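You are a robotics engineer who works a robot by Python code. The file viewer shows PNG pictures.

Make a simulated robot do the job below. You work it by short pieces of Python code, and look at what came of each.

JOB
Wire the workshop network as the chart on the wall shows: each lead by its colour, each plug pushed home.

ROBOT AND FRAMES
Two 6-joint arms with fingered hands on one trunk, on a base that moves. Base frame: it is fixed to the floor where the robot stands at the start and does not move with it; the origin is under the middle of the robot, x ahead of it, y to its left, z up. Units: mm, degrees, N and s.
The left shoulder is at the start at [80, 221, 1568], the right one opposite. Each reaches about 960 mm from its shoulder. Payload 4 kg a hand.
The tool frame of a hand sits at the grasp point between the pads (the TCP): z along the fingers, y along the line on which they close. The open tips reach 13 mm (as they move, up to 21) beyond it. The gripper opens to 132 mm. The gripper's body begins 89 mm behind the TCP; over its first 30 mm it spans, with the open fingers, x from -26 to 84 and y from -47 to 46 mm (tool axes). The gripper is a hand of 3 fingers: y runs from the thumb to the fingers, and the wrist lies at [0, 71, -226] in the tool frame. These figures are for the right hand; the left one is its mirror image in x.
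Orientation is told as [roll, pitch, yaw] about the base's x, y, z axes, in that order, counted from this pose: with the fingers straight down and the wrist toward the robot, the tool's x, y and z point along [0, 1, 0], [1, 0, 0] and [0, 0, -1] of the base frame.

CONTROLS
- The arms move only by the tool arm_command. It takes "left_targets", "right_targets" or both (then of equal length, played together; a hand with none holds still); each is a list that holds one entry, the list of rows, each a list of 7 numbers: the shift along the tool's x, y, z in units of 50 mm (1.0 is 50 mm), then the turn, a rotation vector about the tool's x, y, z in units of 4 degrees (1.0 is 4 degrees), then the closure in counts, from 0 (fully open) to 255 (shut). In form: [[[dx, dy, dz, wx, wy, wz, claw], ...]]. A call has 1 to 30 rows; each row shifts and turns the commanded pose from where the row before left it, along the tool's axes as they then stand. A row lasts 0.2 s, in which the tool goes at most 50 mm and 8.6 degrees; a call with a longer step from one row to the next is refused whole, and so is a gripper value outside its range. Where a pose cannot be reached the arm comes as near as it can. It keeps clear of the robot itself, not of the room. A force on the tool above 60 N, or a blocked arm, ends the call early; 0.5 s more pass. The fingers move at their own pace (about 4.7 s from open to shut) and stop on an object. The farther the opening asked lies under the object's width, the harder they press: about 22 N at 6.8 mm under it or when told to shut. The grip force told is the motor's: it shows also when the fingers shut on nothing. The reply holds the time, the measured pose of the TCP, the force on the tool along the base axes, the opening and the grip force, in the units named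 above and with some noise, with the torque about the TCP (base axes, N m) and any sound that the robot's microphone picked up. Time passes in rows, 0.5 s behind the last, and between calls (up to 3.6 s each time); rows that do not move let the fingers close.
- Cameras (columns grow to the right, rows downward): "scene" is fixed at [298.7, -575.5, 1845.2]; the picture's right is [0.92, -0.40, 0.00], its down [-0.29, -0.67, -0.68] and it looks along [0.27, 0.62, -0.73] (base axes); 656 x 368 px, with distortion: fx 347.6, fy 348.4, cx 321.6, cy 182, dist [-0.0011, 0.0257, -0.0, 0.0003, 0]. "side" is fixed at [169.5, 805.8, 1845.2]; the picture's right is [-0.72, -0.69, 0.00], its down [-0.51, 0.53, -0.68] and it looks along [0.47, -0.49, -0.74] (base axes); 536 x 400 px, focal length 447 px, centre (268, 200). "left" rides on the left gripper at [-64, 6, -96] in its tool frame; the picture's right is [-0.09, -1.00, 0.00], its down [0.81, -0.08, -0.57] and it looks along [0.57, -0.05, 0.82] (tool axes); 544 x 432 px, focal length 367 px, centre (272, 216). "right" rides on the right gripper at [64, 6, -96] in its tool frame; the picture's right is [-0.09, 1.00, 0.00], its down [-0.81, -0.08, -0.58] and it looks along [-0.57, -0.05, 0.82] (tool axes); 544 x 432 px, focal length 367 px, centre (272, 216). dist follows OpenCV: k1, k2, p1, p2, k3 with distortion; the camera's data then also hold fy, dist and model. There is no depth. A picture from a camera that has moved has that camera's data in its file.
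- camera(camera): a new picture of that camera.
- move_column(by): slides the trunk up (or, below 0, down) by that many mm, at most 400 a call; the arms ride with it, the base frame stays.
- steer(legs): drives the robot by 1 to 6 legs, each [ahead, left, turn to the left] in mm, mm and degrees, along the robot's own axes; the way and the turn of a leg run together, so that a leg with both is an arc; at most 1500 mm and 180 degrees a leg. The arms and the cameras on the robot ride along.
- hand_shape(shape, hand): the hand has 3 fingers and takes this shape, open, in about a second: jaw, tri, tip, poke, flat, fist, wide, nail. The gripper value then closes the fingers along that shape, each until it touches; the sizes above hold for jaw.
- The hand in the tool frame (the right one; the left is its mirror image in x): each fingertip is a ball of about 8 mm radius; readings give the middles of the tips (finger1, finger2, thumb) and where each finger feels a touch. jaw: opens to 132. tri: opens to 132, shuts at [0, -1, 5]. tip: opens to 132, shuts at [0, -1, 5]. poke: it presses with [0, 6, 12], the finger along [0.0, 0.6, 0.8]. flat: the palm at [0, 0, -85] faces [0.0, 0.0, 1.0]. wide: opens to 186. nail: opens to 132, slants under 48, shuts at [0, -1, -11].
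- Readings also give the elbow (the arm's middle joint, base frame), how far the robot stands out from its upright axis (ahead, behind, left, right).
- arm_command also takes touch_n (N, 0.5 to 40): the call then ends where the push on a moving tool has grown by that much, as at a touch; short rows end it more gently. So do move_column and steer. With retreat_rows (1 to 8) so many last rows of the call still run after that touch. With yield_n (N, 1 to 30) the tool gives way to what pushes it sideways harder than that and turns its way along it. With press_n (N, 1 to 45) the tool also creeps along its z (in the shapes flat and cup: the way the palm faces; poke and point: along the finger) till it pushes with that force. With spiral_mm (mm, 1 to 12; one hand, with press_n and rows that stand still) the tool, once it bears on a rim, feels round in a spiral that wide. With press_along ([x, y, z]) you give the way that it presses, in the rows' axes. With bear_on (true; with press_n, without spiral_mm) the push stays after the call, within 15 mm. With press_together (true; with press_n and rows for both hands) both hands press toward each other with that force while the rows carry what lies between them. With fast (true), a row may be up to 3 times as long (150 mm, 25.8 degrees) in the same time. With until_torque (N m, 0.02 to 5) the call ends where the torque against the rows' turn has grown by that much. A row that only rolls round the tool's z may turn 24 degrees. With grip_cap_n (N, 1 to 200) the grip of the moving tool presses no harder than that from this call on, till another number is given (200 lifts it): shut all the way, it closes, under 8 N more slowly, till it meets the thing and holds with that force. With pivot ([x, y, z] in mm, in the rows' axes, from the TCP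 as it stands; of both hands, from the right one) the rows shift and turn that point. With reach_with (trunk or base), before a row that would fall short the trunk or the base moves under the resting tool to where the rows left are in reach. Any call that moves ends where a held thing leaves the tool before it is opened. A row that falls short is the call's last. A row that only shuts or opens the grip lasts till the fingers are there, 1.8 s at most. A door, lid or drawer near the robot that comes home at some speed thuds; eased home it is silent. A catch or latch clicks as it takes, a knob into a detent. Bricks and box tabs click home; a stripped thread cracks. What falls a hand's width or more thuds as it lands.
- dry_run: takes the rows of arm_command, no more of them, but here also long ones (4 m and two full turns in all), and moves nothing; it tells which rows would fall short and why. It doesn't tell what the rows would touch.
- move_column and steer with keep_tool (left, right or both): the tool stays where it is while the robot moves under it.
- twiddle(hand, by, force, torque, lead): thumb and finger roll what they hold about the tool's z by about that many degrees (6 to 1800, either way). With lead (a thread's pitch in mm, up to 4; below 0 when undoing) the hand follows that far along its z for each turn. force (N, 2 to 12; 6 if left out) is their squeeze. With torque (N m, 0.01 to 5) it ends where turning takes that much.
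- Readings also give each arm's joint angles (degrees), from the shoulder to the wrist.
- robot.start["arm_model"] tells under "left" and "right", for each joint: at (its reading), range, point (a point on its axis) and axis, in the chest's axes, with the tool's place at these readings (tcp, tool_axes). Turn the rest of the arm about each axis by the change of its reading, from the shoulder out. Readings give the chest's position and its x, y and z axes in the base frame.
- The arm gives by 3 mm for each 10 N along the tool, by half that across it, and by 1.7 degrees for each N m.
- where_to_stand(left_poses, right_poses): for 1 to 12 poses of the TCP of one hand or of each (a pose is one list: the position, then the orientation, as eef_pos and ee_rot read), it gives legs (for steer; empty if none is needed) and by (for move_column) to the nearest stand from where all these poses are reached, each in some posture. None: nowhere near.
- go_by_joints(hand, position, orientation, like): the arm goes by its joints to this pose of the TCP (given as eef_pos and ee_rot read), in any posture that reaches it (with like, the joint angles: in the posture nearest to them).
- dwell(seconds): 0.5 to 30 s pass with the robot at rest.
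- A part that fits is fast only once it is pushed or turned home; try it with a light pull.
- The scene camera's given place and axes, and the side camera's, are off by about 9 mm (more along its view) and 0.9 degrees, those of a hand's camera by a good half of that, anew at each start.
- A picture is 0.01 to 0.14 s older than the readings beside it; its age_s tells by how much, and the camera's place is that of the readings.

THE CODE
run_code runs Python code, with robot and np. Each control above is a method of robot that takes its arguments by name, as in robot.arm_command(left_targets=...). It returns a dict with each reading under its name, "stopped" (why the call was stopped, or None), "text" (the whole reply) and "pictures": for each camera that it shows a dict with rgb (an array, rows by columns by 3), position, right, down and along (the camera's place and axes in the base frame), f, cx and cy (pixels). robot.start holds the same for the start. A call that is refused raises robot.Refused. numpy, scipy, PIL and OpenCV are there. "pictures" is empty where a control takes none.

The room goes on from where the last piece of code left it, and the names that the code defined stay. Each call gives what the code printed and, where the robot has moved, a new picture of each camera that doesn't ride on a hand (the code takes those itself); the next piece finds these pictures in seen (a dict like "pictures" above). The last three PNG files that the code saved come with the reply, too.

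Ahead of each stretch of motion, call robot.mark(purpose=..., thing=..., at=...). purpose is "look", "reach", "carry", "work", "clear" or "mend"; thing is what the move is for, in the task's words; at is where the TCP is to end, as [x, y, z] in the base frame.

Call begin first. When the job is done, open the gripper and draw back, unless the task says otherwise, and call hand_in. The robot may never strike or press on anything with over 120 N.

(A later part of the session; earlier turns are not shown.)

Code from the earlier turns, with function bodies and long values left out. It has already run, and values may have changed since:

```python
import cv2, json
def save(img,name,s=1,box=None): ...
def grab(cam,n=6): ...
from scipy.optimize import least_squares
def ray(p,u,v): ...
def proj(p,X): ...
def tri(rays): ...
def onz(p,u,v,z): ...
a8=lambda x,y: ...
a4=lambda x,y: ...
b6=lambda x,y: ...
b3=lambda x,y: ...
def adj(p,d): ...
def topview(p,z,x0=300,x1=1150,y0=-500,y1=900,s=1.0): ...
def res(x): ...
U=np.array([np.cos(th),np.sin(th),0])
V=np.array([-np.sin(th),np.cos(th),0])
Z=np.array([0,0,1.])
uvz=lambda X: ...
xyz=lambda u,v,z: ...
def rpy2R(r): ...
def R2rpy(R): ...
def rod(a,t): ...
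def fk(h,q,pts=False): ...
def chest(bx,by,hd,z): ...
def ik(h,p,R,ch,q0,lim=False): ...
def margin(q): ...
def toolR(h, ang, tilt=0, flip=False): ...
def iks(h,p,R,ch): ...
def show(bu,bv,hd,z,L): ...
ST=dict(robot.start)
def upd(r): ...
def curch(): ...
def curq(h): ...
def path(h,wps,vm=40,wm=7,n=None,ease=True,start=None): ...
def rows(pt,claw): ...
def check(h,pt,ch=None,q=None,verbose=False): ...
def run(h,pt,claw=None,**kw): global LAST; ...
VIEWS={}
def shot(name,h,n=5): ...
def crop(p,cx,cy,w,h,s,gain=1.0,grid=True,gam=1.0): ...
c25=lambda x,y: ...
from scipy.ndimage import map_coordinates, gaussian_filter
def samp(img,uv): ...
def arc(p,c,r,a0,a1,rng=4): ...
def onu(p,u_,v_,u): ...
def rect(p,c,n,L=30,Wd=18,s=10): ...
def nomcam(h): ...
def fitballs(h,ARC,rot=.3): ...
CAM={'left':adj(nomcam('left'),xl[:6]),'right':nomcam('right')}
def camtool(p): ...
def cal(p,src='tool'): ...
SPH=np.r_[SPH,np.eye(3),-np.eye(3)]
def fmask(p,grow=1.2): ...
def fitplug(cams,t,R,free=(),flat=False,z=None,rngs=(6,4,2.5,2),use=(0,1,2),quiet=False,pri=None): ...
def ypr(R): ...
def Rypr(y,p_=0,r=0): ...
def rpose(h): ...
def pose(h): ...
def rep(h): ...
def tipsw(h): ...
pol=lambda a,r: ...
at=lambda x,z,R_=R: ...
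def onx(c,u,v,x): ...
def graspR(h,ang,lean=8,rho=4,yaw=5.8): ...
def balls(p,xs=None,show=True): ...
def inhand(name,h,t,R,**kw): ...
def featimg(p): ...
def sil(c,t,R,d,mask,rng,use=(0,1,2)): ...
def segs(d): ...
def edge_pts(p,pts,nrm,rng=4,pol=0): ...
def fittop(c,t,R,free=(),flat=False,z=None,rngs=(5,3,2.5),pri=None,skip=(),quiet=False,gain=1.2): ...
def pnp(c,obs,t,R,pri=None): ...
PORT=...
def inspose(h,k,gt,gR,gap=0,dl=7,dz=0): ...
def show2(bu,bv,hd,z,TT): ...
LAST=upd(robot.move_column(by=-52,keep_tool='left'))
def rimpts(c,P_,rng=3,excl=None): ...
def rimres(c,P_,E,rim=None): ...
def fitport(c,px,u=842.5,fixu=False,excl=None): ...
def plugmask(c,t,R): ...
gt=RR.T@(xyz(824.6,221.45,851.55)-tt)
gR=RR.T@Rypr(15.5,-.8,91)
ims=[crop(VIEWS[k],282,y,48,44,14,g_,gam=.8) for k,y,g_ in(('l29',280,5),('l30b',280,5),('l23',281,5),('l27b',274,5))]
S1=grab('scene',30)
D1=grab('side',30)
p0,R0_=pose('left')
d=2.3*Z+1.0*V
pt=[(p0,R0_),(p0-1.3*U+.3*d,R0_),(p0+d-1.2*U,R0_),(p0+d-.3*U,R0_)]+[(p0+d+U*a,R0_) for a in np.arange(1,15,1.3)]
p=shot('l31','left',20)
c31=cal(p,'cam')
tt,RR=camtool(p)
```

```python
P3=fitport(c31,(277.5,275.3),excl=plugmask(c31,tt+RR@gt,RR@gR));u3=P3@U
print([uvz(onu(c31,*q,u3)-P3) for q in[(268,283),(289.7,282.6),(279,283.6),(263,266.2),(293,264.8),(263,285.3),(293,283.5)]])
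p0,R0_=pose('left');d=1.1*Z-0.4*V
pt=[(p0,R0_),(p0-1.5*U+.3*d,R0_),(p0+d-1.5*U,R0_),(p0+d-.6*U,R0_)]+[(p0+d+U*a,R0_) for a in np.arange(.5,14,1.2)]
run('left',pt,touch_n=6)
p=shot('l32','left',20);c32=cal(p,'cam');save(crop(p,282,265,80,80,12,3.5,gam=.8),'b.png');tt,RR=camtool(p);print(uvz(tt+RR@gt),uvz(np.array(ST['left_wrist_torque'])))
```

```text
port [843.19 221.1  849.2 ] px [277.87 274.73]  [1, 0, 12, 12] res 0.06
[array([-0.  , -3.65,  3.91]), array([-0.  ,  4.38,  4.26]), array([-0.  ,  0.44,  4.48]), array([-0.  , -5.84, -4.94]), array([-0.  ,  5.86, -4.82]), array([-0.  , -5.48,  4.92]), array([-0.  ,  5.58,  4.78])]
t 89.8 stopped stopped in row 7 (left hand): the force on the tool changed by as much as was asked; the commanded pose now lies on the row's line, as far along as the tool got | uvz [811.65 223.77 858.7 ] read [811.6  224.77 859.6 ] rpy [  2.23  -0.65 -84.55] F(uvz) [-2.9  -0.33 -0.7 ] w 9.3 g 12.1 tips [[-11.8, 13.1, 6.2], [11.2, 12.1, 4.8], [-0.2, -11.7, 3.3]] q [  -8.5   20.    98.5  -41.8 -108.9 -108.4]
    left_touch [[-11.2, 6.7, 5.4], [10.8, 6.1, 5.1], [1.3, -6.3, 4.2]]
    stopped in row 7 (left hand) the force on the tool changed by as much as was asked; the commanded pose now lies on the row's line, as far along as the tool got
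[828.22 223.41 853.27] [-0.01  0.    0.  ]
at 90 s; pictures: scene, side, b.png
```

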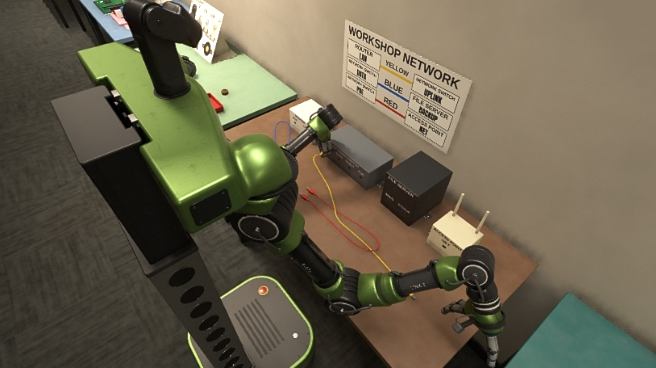

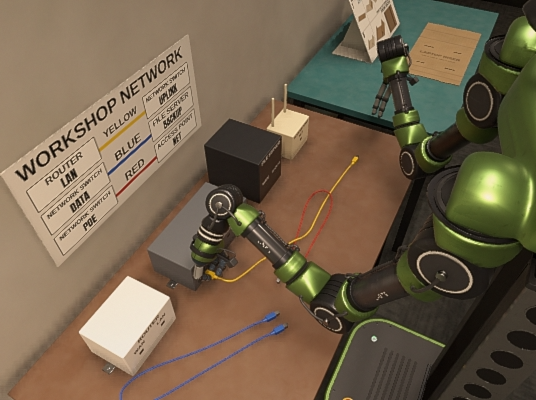

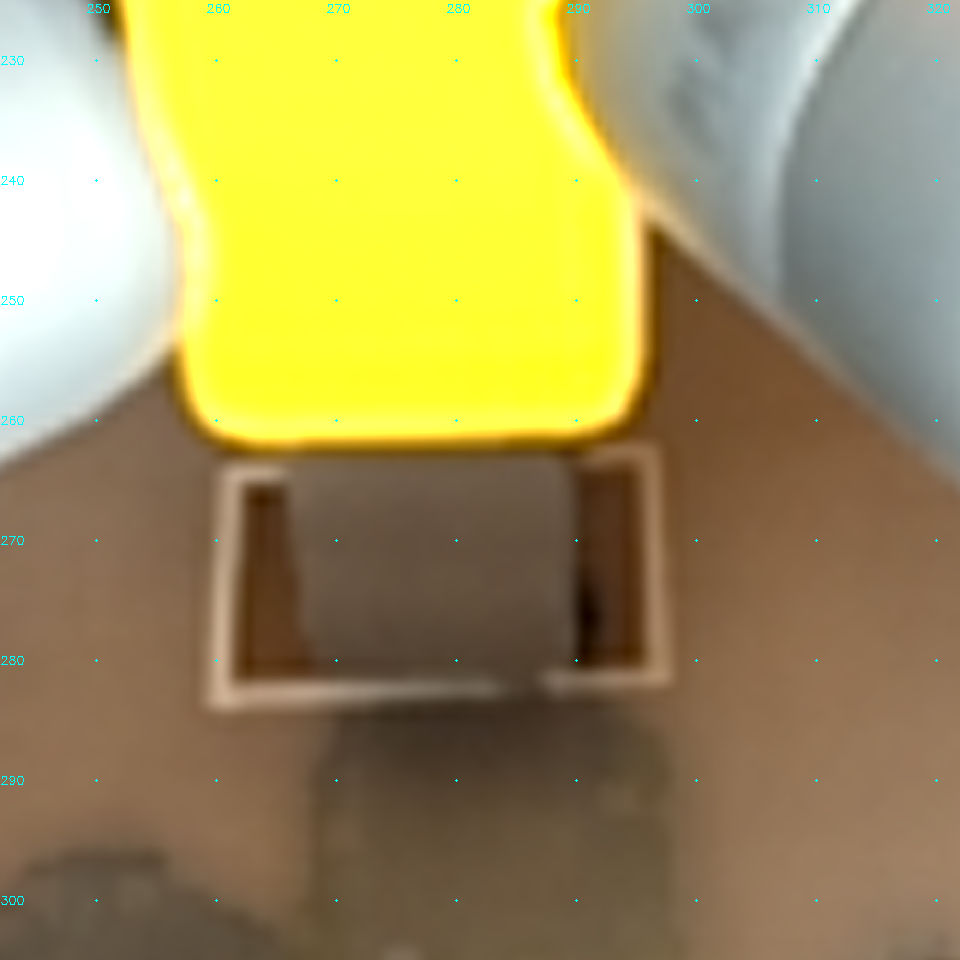

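```python
p0,R0_=pose('left')
pt=[(p0,R0_)]*4
run('left',pt,press_n=9,spiral_mm=2.5,press_along=[float(x) for x in R0_.T@U],grip_cap_n=20)
print(LAST['text'].split('\n')[-2:])
p=shot('l33','left',20);c33=cal(p,'cam');save(crop(p,282,245,110,130,8,3,gam=.8),'b.png');tt,RR=camtool(p);print(uvz(tt+RR@gt),uvz(np.array(ST['left_wrist_torque'])))
```

```text
t 106.7 stopped None | uvz [811.75 223.89 858.87] read [811.72 224.84 859.8 ] rpy [  2.2   -0.66 -84.58] F(uvz) [-3.21 -0.34 -1.1 ] w 9.1 g 19.5 tips [[-11.8, 13.1, 6.2], [11.2, 12.1, 4.8], [0.7, -11.0, 2.8]] q [  -8.5   20.    98.5  -41.8 -108.9 -108.5]
    left_mean force [-3.91, -1.07, -0.15]
    left_touch [[-10.7, 6.5, 4.6], [11.8, 6.4, 5.2], [1.4, -5.0, 2.1]]
    right_mean force [-0.05, -0.01, 0.08]
    the left tool went since the first touch [-0.1, -0.2, -0.1]
['chest position: [222.4, 71.6, 1295.4]', 'chest axes: [[0.9628, 0.2703, -0.0022], [-0.2703, 0.9628, 0.001], [0.0024, -0.0004, 1.0]]']
[828.32 223.52 853.43] [ 0.01  0.05 -0.01]
at 107 s; pictures: scene, side, b.png
```

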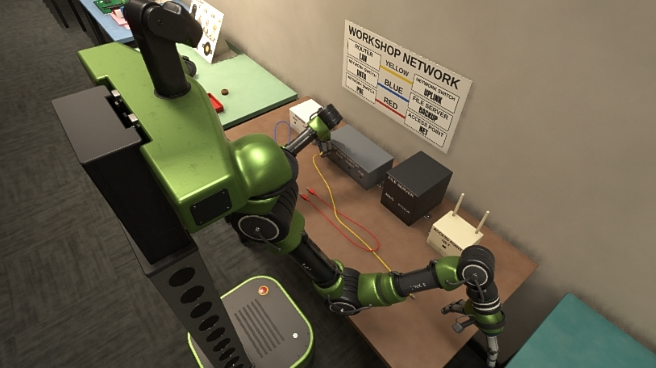

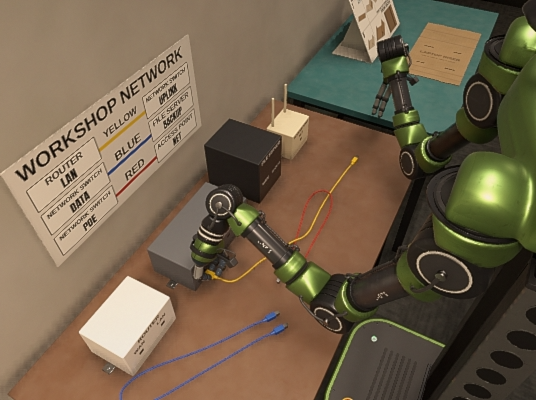

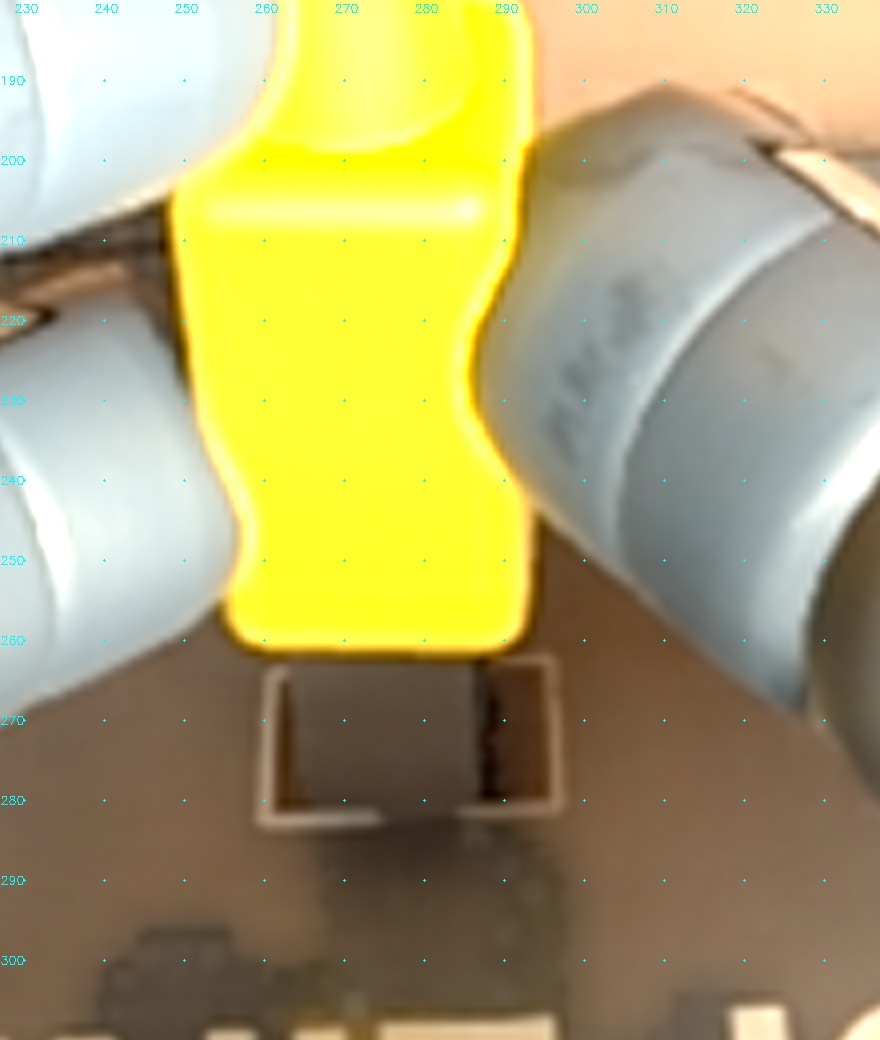

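```python
def handmask(p):
    h=p['hand'];c=CAM[h];m=np.zeros((432,544),np.uint8)
    for i,t in enumerate(p['tips']):
        sg=1 if i<2 else -1;k=np.array([t[0],sg*(37+.55*abs(t[1])),-43]);b=np.array([t[0],sg*36,-68.])
        for X in(np.r_[t+10.5*SPH,k+16*SPH],np.r_[k+16*SPH,b+15*SPH]):
            cv2.fillConvexPoly(m,cv2.convexHull(proj(c,X).astype(np.int32)),1)
    return m
def facefit(c0,c1,u=842.5,box=(-12,256,804,898),ex=None):
    # photometric pose of c1 given c0, on the face plane
    m=handmask(c0)|handmask(c1);m[:345,245:305]=1
    if ex is not None: m|=ex
    g0=gaussian_filter(c0['f32'].mean(2),.8);g1=gaussian_filter(c1['f32'].mean(2),.8)
    n0=np.log(g0+5);n0-=gaussian_filter(n0,5);n1=np.log(g1+5);n1-=gaussian_filter(n1,5)
    gy,gx=np.gradient(n0);ys,xs=np.where((np.hypot(gx,gy)>.025)&(cv2.dilate(m,np.ones((15,15),np.uint8))==0))
    d=c0['along']+((xs+.5-272)/367.4)[:,None]*c0['right']+((ys+.5-216)/367.4)[:,None]*c0['down']
    X=c0['position']+d*((u-c0['position']@U)/(d@U))[:,None];q=proj(c1,X)
    ok=(X@V>box[0])&(X@V<box[1])&(X[:,2]>box[2])&(X[:,2]<box[3])&(q[:,0]>10)&(q[:,0]<534)&(q[:,1]>10)&(q[:,1]<422)&(d@U>0)
    X=X[ok];v0=n0[ys,xs][ok];q=q[ok];ok=cv2.dilate(m,np.ones((15,15),np.uint8))[q[:,1].astype(int),q[:,0].astype(int)]==0;X=X[ok];v0=v0[ok];q0=proj(c0,X)
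    x=np.zeros(6)
    for sg in(2.5,1.2,0):
        a0=gaussian_filter(n0,sg);a1=gaussian_filter(n1,sg);v0=map_coordinates(a0,[q0[:,1]-.5,q0[:,0]-.5],order=1)
        def f(x):
            q=proj(adj(c1,x),X);return np.r_[(map_coordinates(a1,[q[:,1]-.5,q[:,0]-.5],order=1)-v0)/.03,x[3:]/.1]
        s=least_squares(f,x+1e-9,loss='soft_l1',x_scale=[1,1,1,.3,.3,.3],jac=lambda x:np.array([(f(x+e*.02)-f(x-e*.02))/.04 for e in np.eye(6)]).T);x=s.x
    return adj(c1,x),x,len(X)
def tcp_of(c):
    k=CAM[c['hand']];R=np.c_[c['right'],c['down'],c['along']]@np.c_[k['right'],k['down'],k['along']].T;return c['position']-R@k['position'],R
for ref,ks in(('l29',['l30b','l31','l32','l33']),('l22',['l23','l24','l25','l26','l27b','l28'])):
    c0=cal(VIEWS[ref],'cam');t0,R_=tcp_of(c0);nose=np.array([29,-4.8,8.5]);print(ref,uvz(t0+R_@nose))
    for k in ks:
        c1,x,n_=facefit(c0,cal(VIEWS[k],'cam'));t1,R_=tcp_of(c1);print(k,uvz(t1+R_@nose),x[3:],n_)
```

```text
l29 [837.72 221.22 849.61]
l30b [841.58 222.5  848.45] [ 0.  0. -0.] 3320
l31 [841.52 222.29 849.23] [ 0.23 -0.25  0.03] 3284
l32 [841.33 223.2  851.29] [ 0.  0. -0.] 2830
l33 [841.42 223.3  851.44] [ 0.  0. -0.] 2678
l22 [821.93 222.88 857.09]
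l23 [834.82 222.77 850.95] [ 0.06  0.04 -0.17] 2905
l24 [840.34 224.65 849.81] [-0.13  0.12 -0.2 ] 2741
l25 [841.08 224.63 850.22] [ 0.01  0.04 -0.25] 3034
l26 [840.78 223.61 850.37] [ 0.02 -0.05 -0.2 ] 2971
l27b [843.66 223.33 850.74] [ 0.04 -0.09 -0.3 ] 2976
l28 [844.64 223.18 850.02] [ 0.02 -0.05 -0.29] 2912
at 107 s; pictures: none, as the robot has not moved
```

```python
import inspect
c=grab('left',6)
save(c['rgb'],'a.png',2)
S2=grab('scene',6); D2=grab('side',6)
save(S2['rgb'],'b.png',2); save(D2['rgb'],'c.png',2)
print(type(c), c.keys())
print(list(VIEWS.keys()))
print(PORT)
```

```text
<class 'dict'> dict_keys(['position', 'right', 'down', 'along', 'f', 'cx', 'cy', 'age_s', 'rgb', 'f32'])
['l1', 'l2', 'l3', 'l4', 'l5', 'l5b', 'l6', 'l7', 'l8', 'l9', 'l10', 'l11', 'l12', 'l13', 'l14', 'l15', 'l16', 'l17', 'l18', 'l19', 'l20', 'l21', 'l22', 'l23', 'l24', 'l25', 'l26', 'l27', 'l27b', 'l28', 'l29', 'l30', 'l30b', 'l31', 'l32', 'l33']
{'UPLINK': array([750.89, 442.06, 849.75]), 'LAN': array([704.99, 605.36, 850.5 ]), 'DATA': array([769.12, 377.2 , 850.5 ]), 'POE': array([805.11, 249.16, 850.5 ]), 'BACKUP': array([866.27,  31.59, 850.5 ]), 'NET': array([ 915.52, -143.62,  850.5 ])}
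at 107 s; pictures: a.png, b.png, c.png
```

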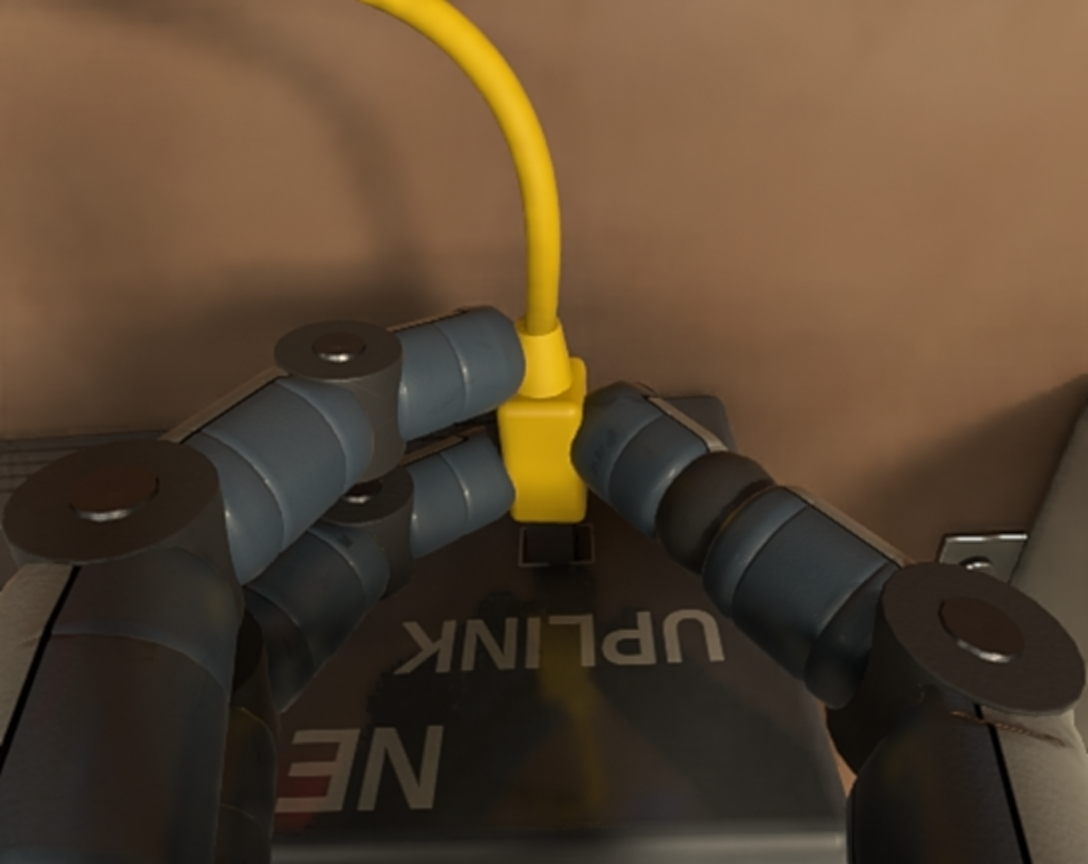

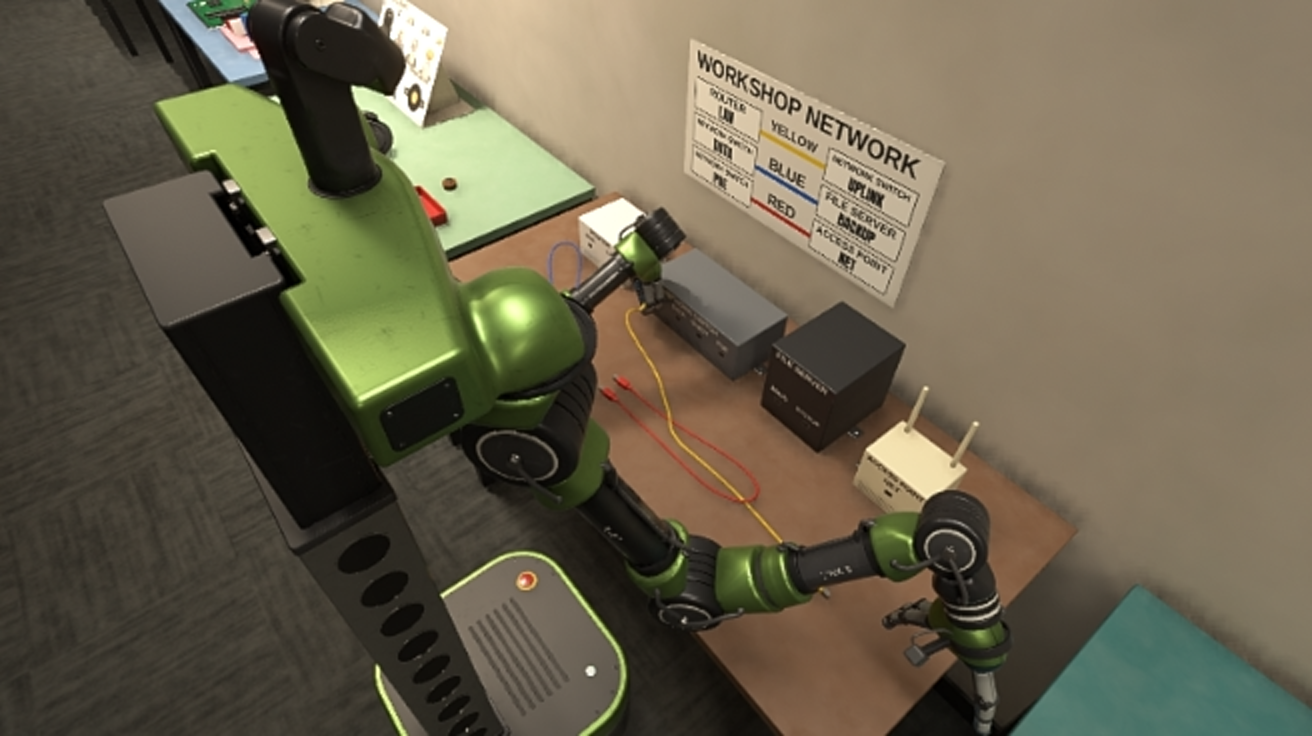

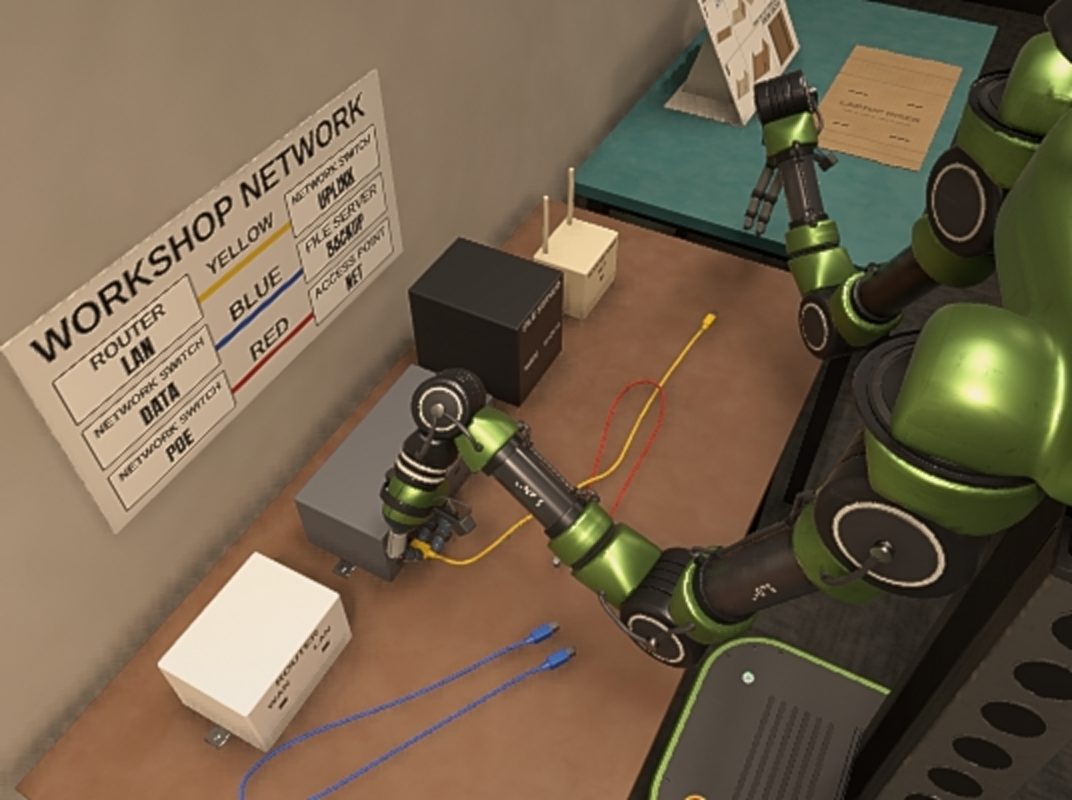

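```python
def cr(p,cx,cy,w,h,s,gain=1.0,gam=1.0):
    return crop(p,cx,cy,w,h,s,gain=gain,grid=False,gam=gam)
im=cr(c,277,262,90,70,12,gain=2.0,gam=0.7)
print(type(im))
save(np.array(im),'a.png')
for k in VIEWS:
    v=VIEWS[k]
    print(k,type(v), list(v.keys()) if isinstance(v,dict) else len(v))
```

```text
<class 'numpy.ndarray'>
l1 <class 'dict'> ['position', 'right', 'down', 'along', 'f', 'cx', 'cy', 'age_s', 'rgb', 'f32', 'sd', 'hand', 'tool', 'tips']
l2 <class 'dict'> ['position', 'right', 'down', 'along', 'f', 'cx', 'cy', 'age_s', 'rgb', 'f32', 'sd', 'hand', 'tool', 'tips']
l3 <class 'dict'> ['position', 'right', 'down', 'along', 'f', 'cx', 'cy', 'age_s', 'rgb', 'f32', 'sd', 'hand', 'tool', 'tips']
l4 <class 'dict'> ['position', 'right', 'down', 'along', 'f', 'cx', 'cy', 'age_s', 'rgb', 'f32', 'sd', 'hand', 'tool', 'tips']
l5 <class 'dict'> ['position', 'right', 'down', 'along', 'f', 'cx', 'cy', 'age_s', 'rgb', 'f32', 'sd', 'hand', 'tool', 'tips']
l5b <class 'dict'> ['position', 'right', 'down', 'along', 'f', 'cx', 'cy', 'age_s', 'rgb', 'f32', 'sd', 'hand', 'tool', 'tips']
l6 <class 'dict'> ['position', 'right', 'down', 'along', 'f', 'cx', 'cy', 'age_s', 'rgb', 'f32', 'sd', 'hand', 'tool', 'tips']
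l7 <class 'dict'> ['position', 'right', 'down', 'along', 'f', 'cx', 'cy', 'age_s', 'rgb', 'f32', 'sd', 'hand', 'tool', 'tips']
l8 <class 'dict'> ['position', 'right', 'down', 'along', 'f', 'cx', 'cy', 'age_s', 'rgb', 'f32', 'sd', 'hand', 'tool', 'tips']
l9 <class 'dict'> ['position', 'right', 'down', 'along', 'f', 'cx', 'cy', 'age_s', 'rgb', 'f32', 'sd', 'hand', 'tool', 'tips']
l10 <class 'dict'> ['position', 'right', 'down', 'along', 'f', 'cx', 'cy', 'age_s', 'rgb', 'f32', 'sd', 'hand', 'tool', 'tips']
l11 <class 'dict'> ['position', 'right', 'down', 'along', 'f', 'cx', 'cy', 'age_s', 'rgb', 'f32', 'sd', 'hand', 'tool', 'tips']
l12 <class 'dict'> ['position', 'right', 'down', 'along', 'f', 'cx', 'cy', 'age_s', 'rgb', 'f32', 'sd', 'hand', 'tool', 'tips']
l13 <class 'dict'> ['position', 'right', 'down', 'along', 'f', 'cx', 'cy', 'age_s', 'rgb', 'f32', 'sd', 'hand', 'tool', 'tips']
l14 <class 'dict'> ['position', 'right', 'down', 'along', 'f', 'cx', 'cy', 'age_s', 'rgb', 'f32', 'sd', 'hand', 'tool', 'tips']
l15 <class 'dict'> ['position', 'right', 'down', 'along', 'f', 'cx', 'cy', 'age_s', 'rgb', 'f32', 'sd', 'hand', 'tool', 'tips']
l16 <class 'dict'> ['position', 'right', 'down', 'along', 'f', 'cx', 'cy', 'age_s', 'rgb', 'f32', 'sd', 'hand', 'tool', 'tips']
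l17 <class 'dict'> ['position', 'right', 'down', 'along', 'f', 'cx', 'cy', 'age_s', 'rgb', 'f32', 'sd', 'hand', 'tool', 'tips']
l18 <class 'dict'> ['position', 'right', 'down', 'along', 'f', 'cx', 'cy', 'age_s', 'rgb', 'f32', 'sd', 'hand', 'tool', 'tips']
l19 <class 'dict'> ['position', 'right', 'down', 'along', 'f', 'cx', 'cy', 'age_s', 'rgb', 'f32', 'sd', 'hand', 'tool', 'tips']
l20 <class 'dict'> ['position', 'right', 'down', 'along', 'f', 'cx', 'cy', 'age_s', 'rgb', 'f32', 'sd', 'hand', 'tool', 'tips']
l21 <class 'dict'> ['position', 'right', 'down', 'along', 'f', 'cx', 'cy', 'age_s', 'rgb', 'f32', 'sd', 'hand', 'tool', 'tips']
l22 <class 'dict'> ['position', 'right', 'down', 'along', 'f', 'cx', 'cy', 'age_s', 'rgb', 'f32', 'sd', 'hand', 'tool', 'tips']
l23 <class 'dict'> ['position', 'right', 'down', 'along', 'f', 'cx', 'cy', 'age_s', 'rgb', 'f32', 'sd', 'hand', 'tool', 'tips']
l24 <class 'dict'> ['position', 'right', 'down', 'along', 'f', 'cx', 'cy', 'age_s', 'rgb', 'f32', 'sd', 'hand', 'tool', 'tips']
l25 <class 'dict'> ['position', 'right', 'down', 'along', 'f', 'cx', 'cy', 'age_s', 'rgb', 'f32', 'sd', 'hand', 'tool', 'tips']
l26 <class 'dict'> ['position', 'right', 'down', 'along', 'f', 'cx', 'cy', 'age_s', 'rgb', 'f32', 'sd', 'hand', 'tool', 'tips']
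l27 <class 'dict'> ['position', 'right', 'down', 'along', 'f', 'cx', 'cy', 'age_s', 'rgb', 'f32', 'sd', 'hand', 'tool', 'tips']
l27b <class 'dict'> ['position', 'right', 'down', 'along', 'f', 'cx', 'cy', 'age_s', 'rgb', 'f32', 'sd', 'hand', 'tool', 'tips']
l28 <class 'dict'> ['position', 'right', 'down', 'along', 'f', 'cx', 'cy', 'age_s', 'rgb', 'f32', 'sd', 'hand', 'tool', 'tips']
l29 <class 'dict'> ['position', 'right', 'down', 'along', 'f', 'cx', 'cy', 'age_s', 'rgb', 'f32', 'sd', 'hand', 'tool', 'tips']
l30 <class 'dict'> ['position', 'right', 'down', 'along', 'f', 'cx', 'cy', 'age_s', 'rgb', 'f32', 'sd', 'hand', 'tool', 'tips']
l30b <class 'dict'> ['position', 'right', 'down', 'along', 'f', 'cx', 'cy', 'age_s', 'rgb', 'f32', 'sd', 'hand', 'tool', 'tips']
l31 <class 'dict'> ['position', 'right', 'down', 'along', 'f', 'cx', 'cy', 'age_s', 'rgb', 'f32', 'sd', 'hand', 'tool', 'tips']
l32 <class 'dict'> ['position', 'right', 'down', 'along', 'f', 'cx', 'cy', 'age_s', 'rgb', 'f32', 'sd', 'hand', 'tool', 'tips']
l33 <class 'dict'> ['position', 'right', 'down', 'along', 'f', 'cx', 'cy', 'age_s', 'rgb', 'f32', 'sd', 'hand', 'tool', 'tips']
at 107 s; pictures: a.png
```

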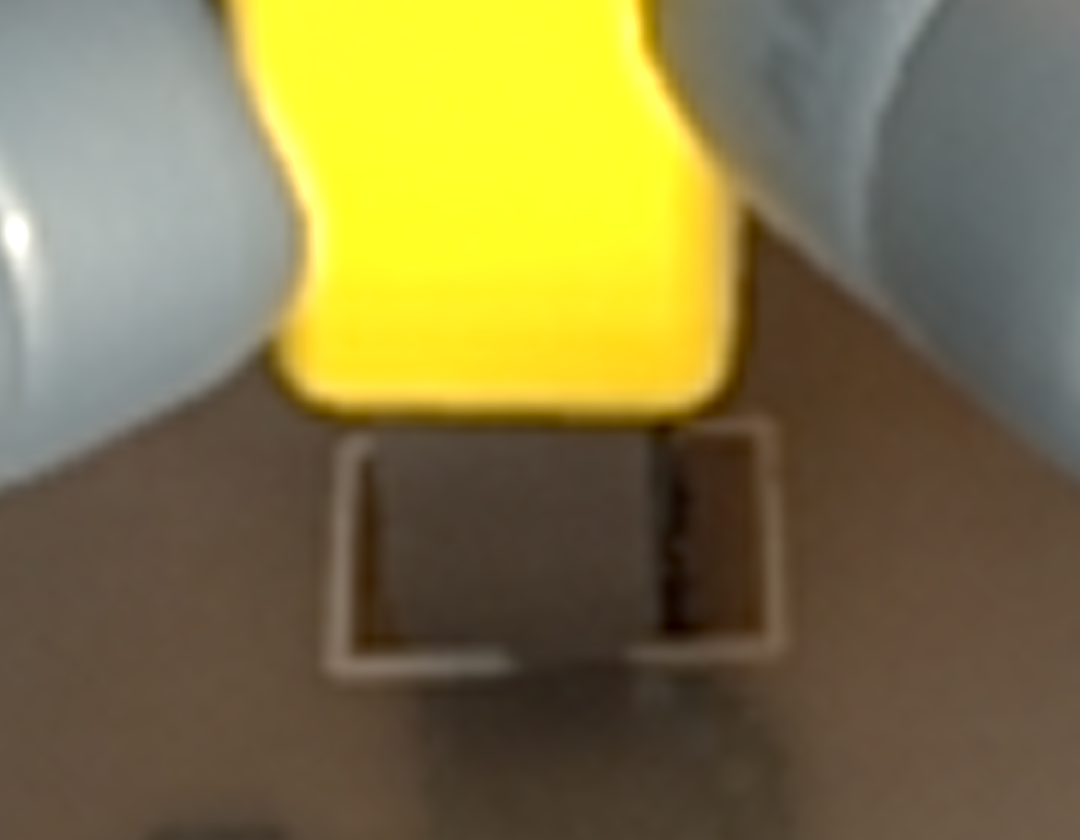

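```python
import cv2
ks=list(VIEWS.keys())
def sheet(ks,fn,cols=4,f=lambda p:p['rgb']):
    ims=[]
    for k in ks:
        im=np.array(f(VIEWS[k])).copy()
        cv2.putText(im,k,(5,22),0,0.8,(255,255,255),2)
        ims.append(im)
    while len(ims)%cols: ims.append(np.zeros_like(ims[0]))
    save(np.vstack([np.hstack(ims[i:i+cols]) for i in range(0,len(ims),cols)]),fn)
half=lambda p:cv2.resize(p['rgb'],None,fx=0.7,fy=0.7,interpolation=cv2.INTER_AREA)
sheet(ks[:12],'a.png',4,half); sheet(ks[12:24],'b.png',4,half); sheet(ks[24:],'c.png',4,half)
```

```text
at 107 s; pictures: a.png, b.png, c.png
```

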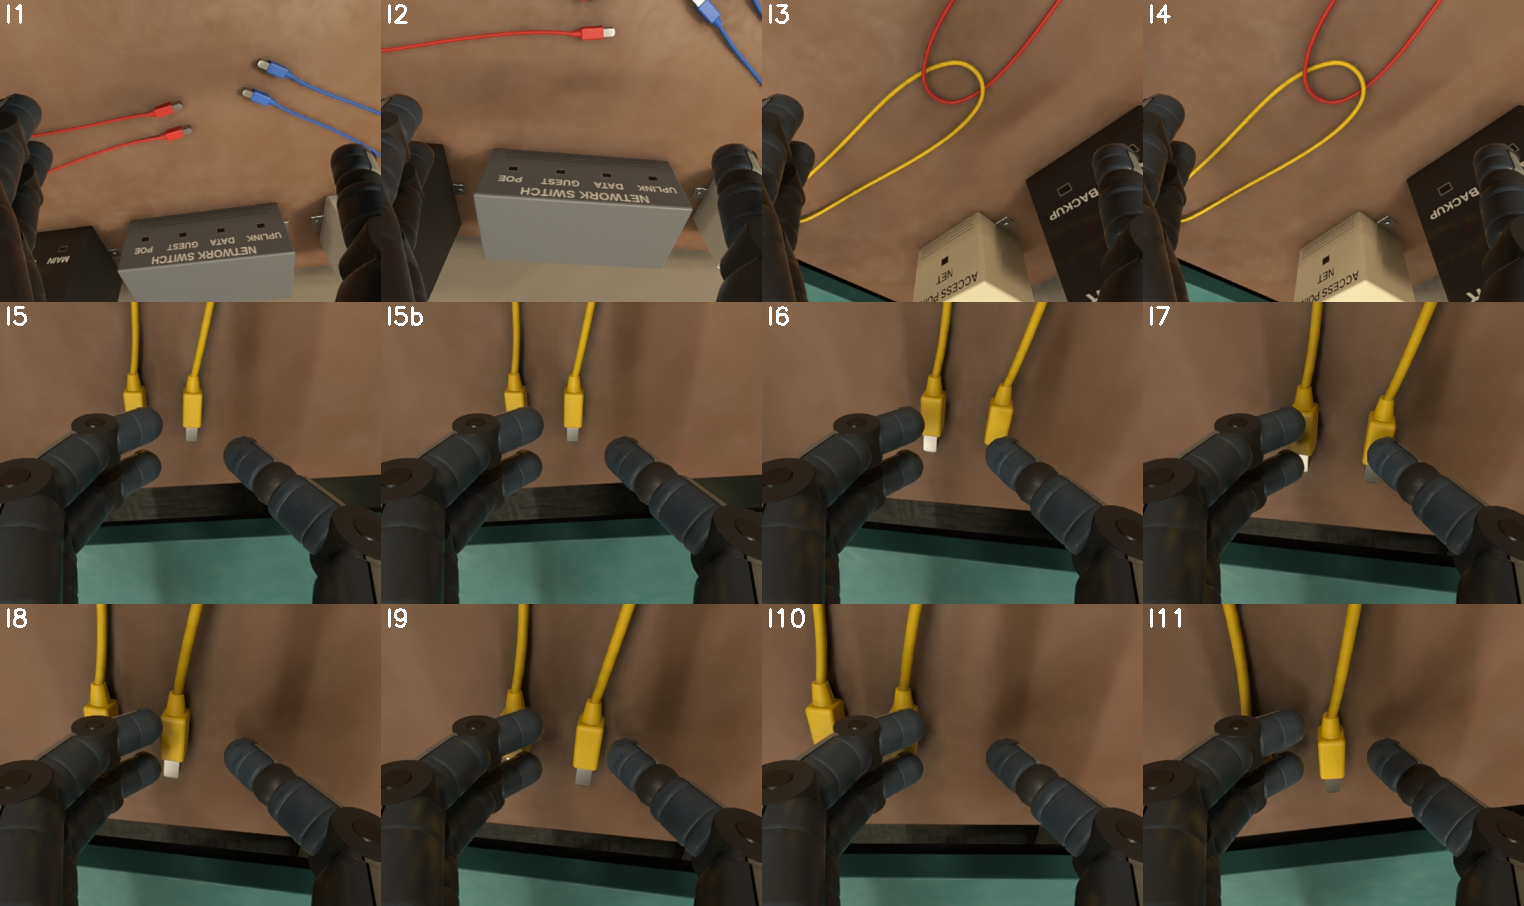

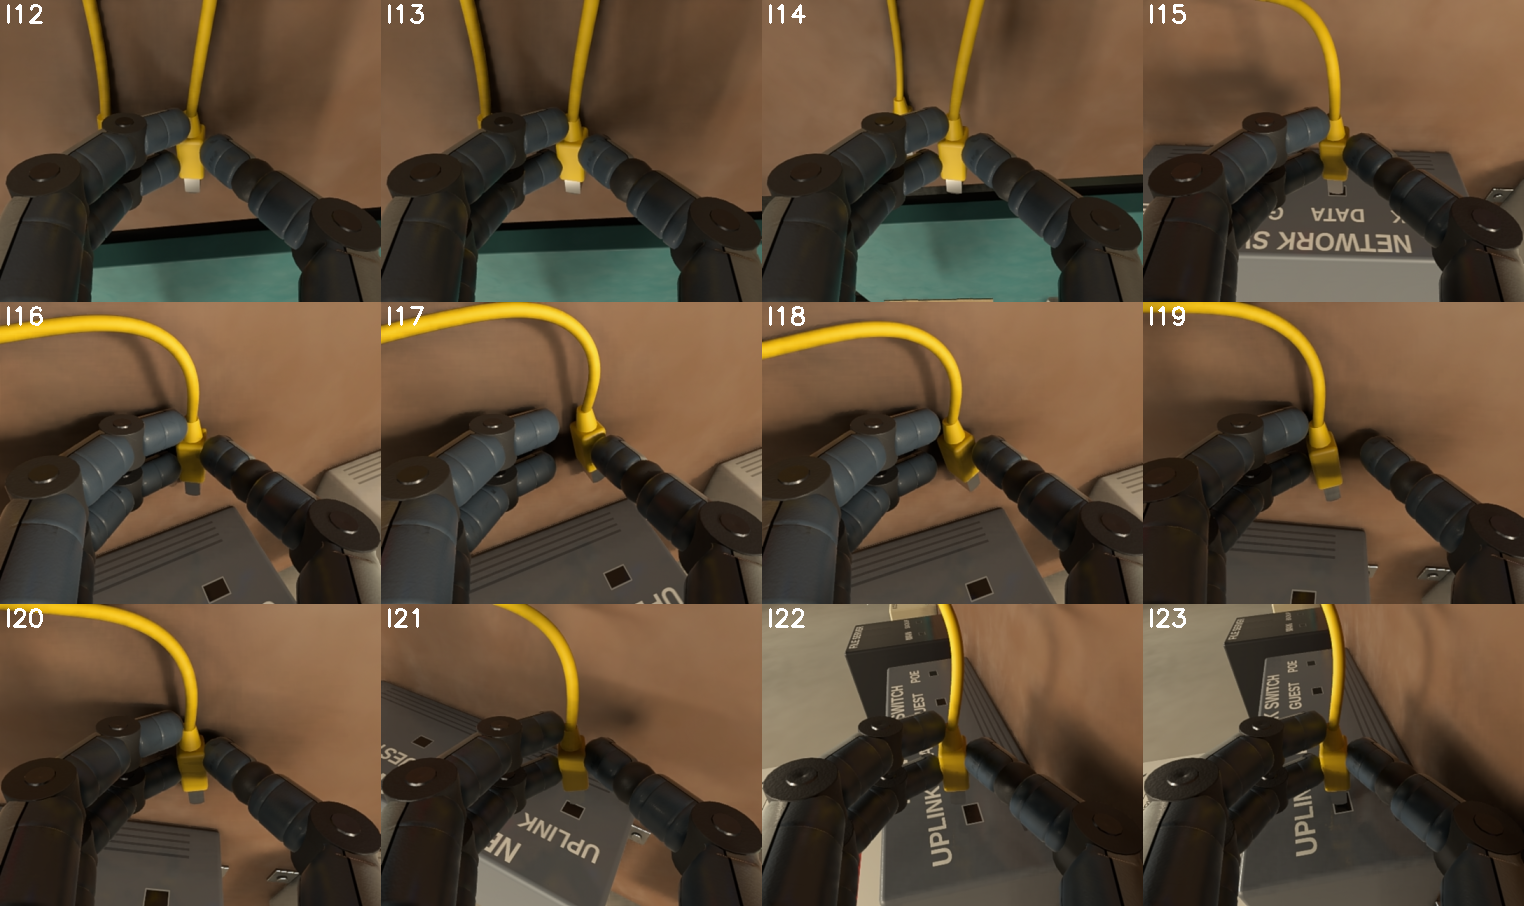

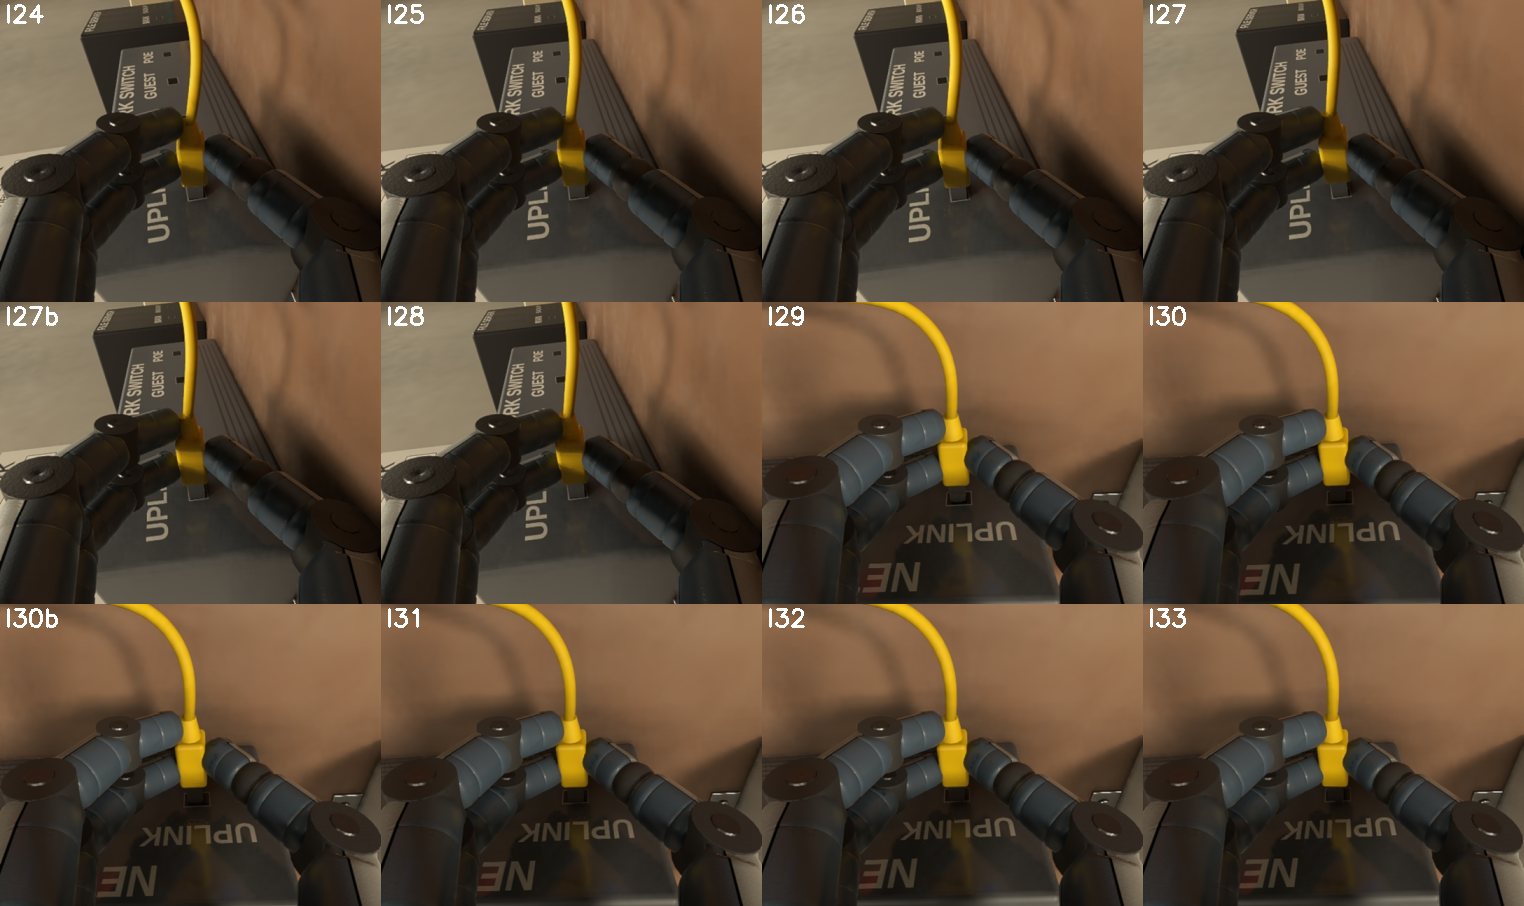

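```python
def cs(k,cx,cy,w=50,h=50,s=8,gain=1.3,gam=0.8):
    im=cr(VIEWS[k],cx,cy,w,h,s,gain,gam).copy()
    cv2.putText(im,k,(5,22),0,0.8,(255,255,255),2)
    return im
r1=np.hstack([cs('l1',243,155),cs('l1',256,189),cs('l1',385,96),cs('l1',363,137)])
r2=np.hstack([cs('l2',310,47),cs('l2',458,22),cs('l6',243,185),cs('l7',232,215)])
r3=np.hstack([cs('l8',246,225),cs('l9',291,235),cs('l11',269,250),cs('l18',292,240)])
save(np.vstack([r1,r2,r3]),'a.png')
r1=np.hstack([cs(k,278,265,60,60,7,2.5,0.6) for k in ['l22','l23','l24','l25']])
r2=np.hstack([cs(k,278,265,60,60,7,2.5,0.6) for k in ['l26','l27','l27b','l28']])
r3=np.hstack([cs(k,278,265,60,60,7,2.5,0.6) for k in ['l29','l30b','l31','l33']])
save(np.vstack([r1,r2,r3]),'b.png')
```

```text
at 107 s; pictures: a.png, b.png
```

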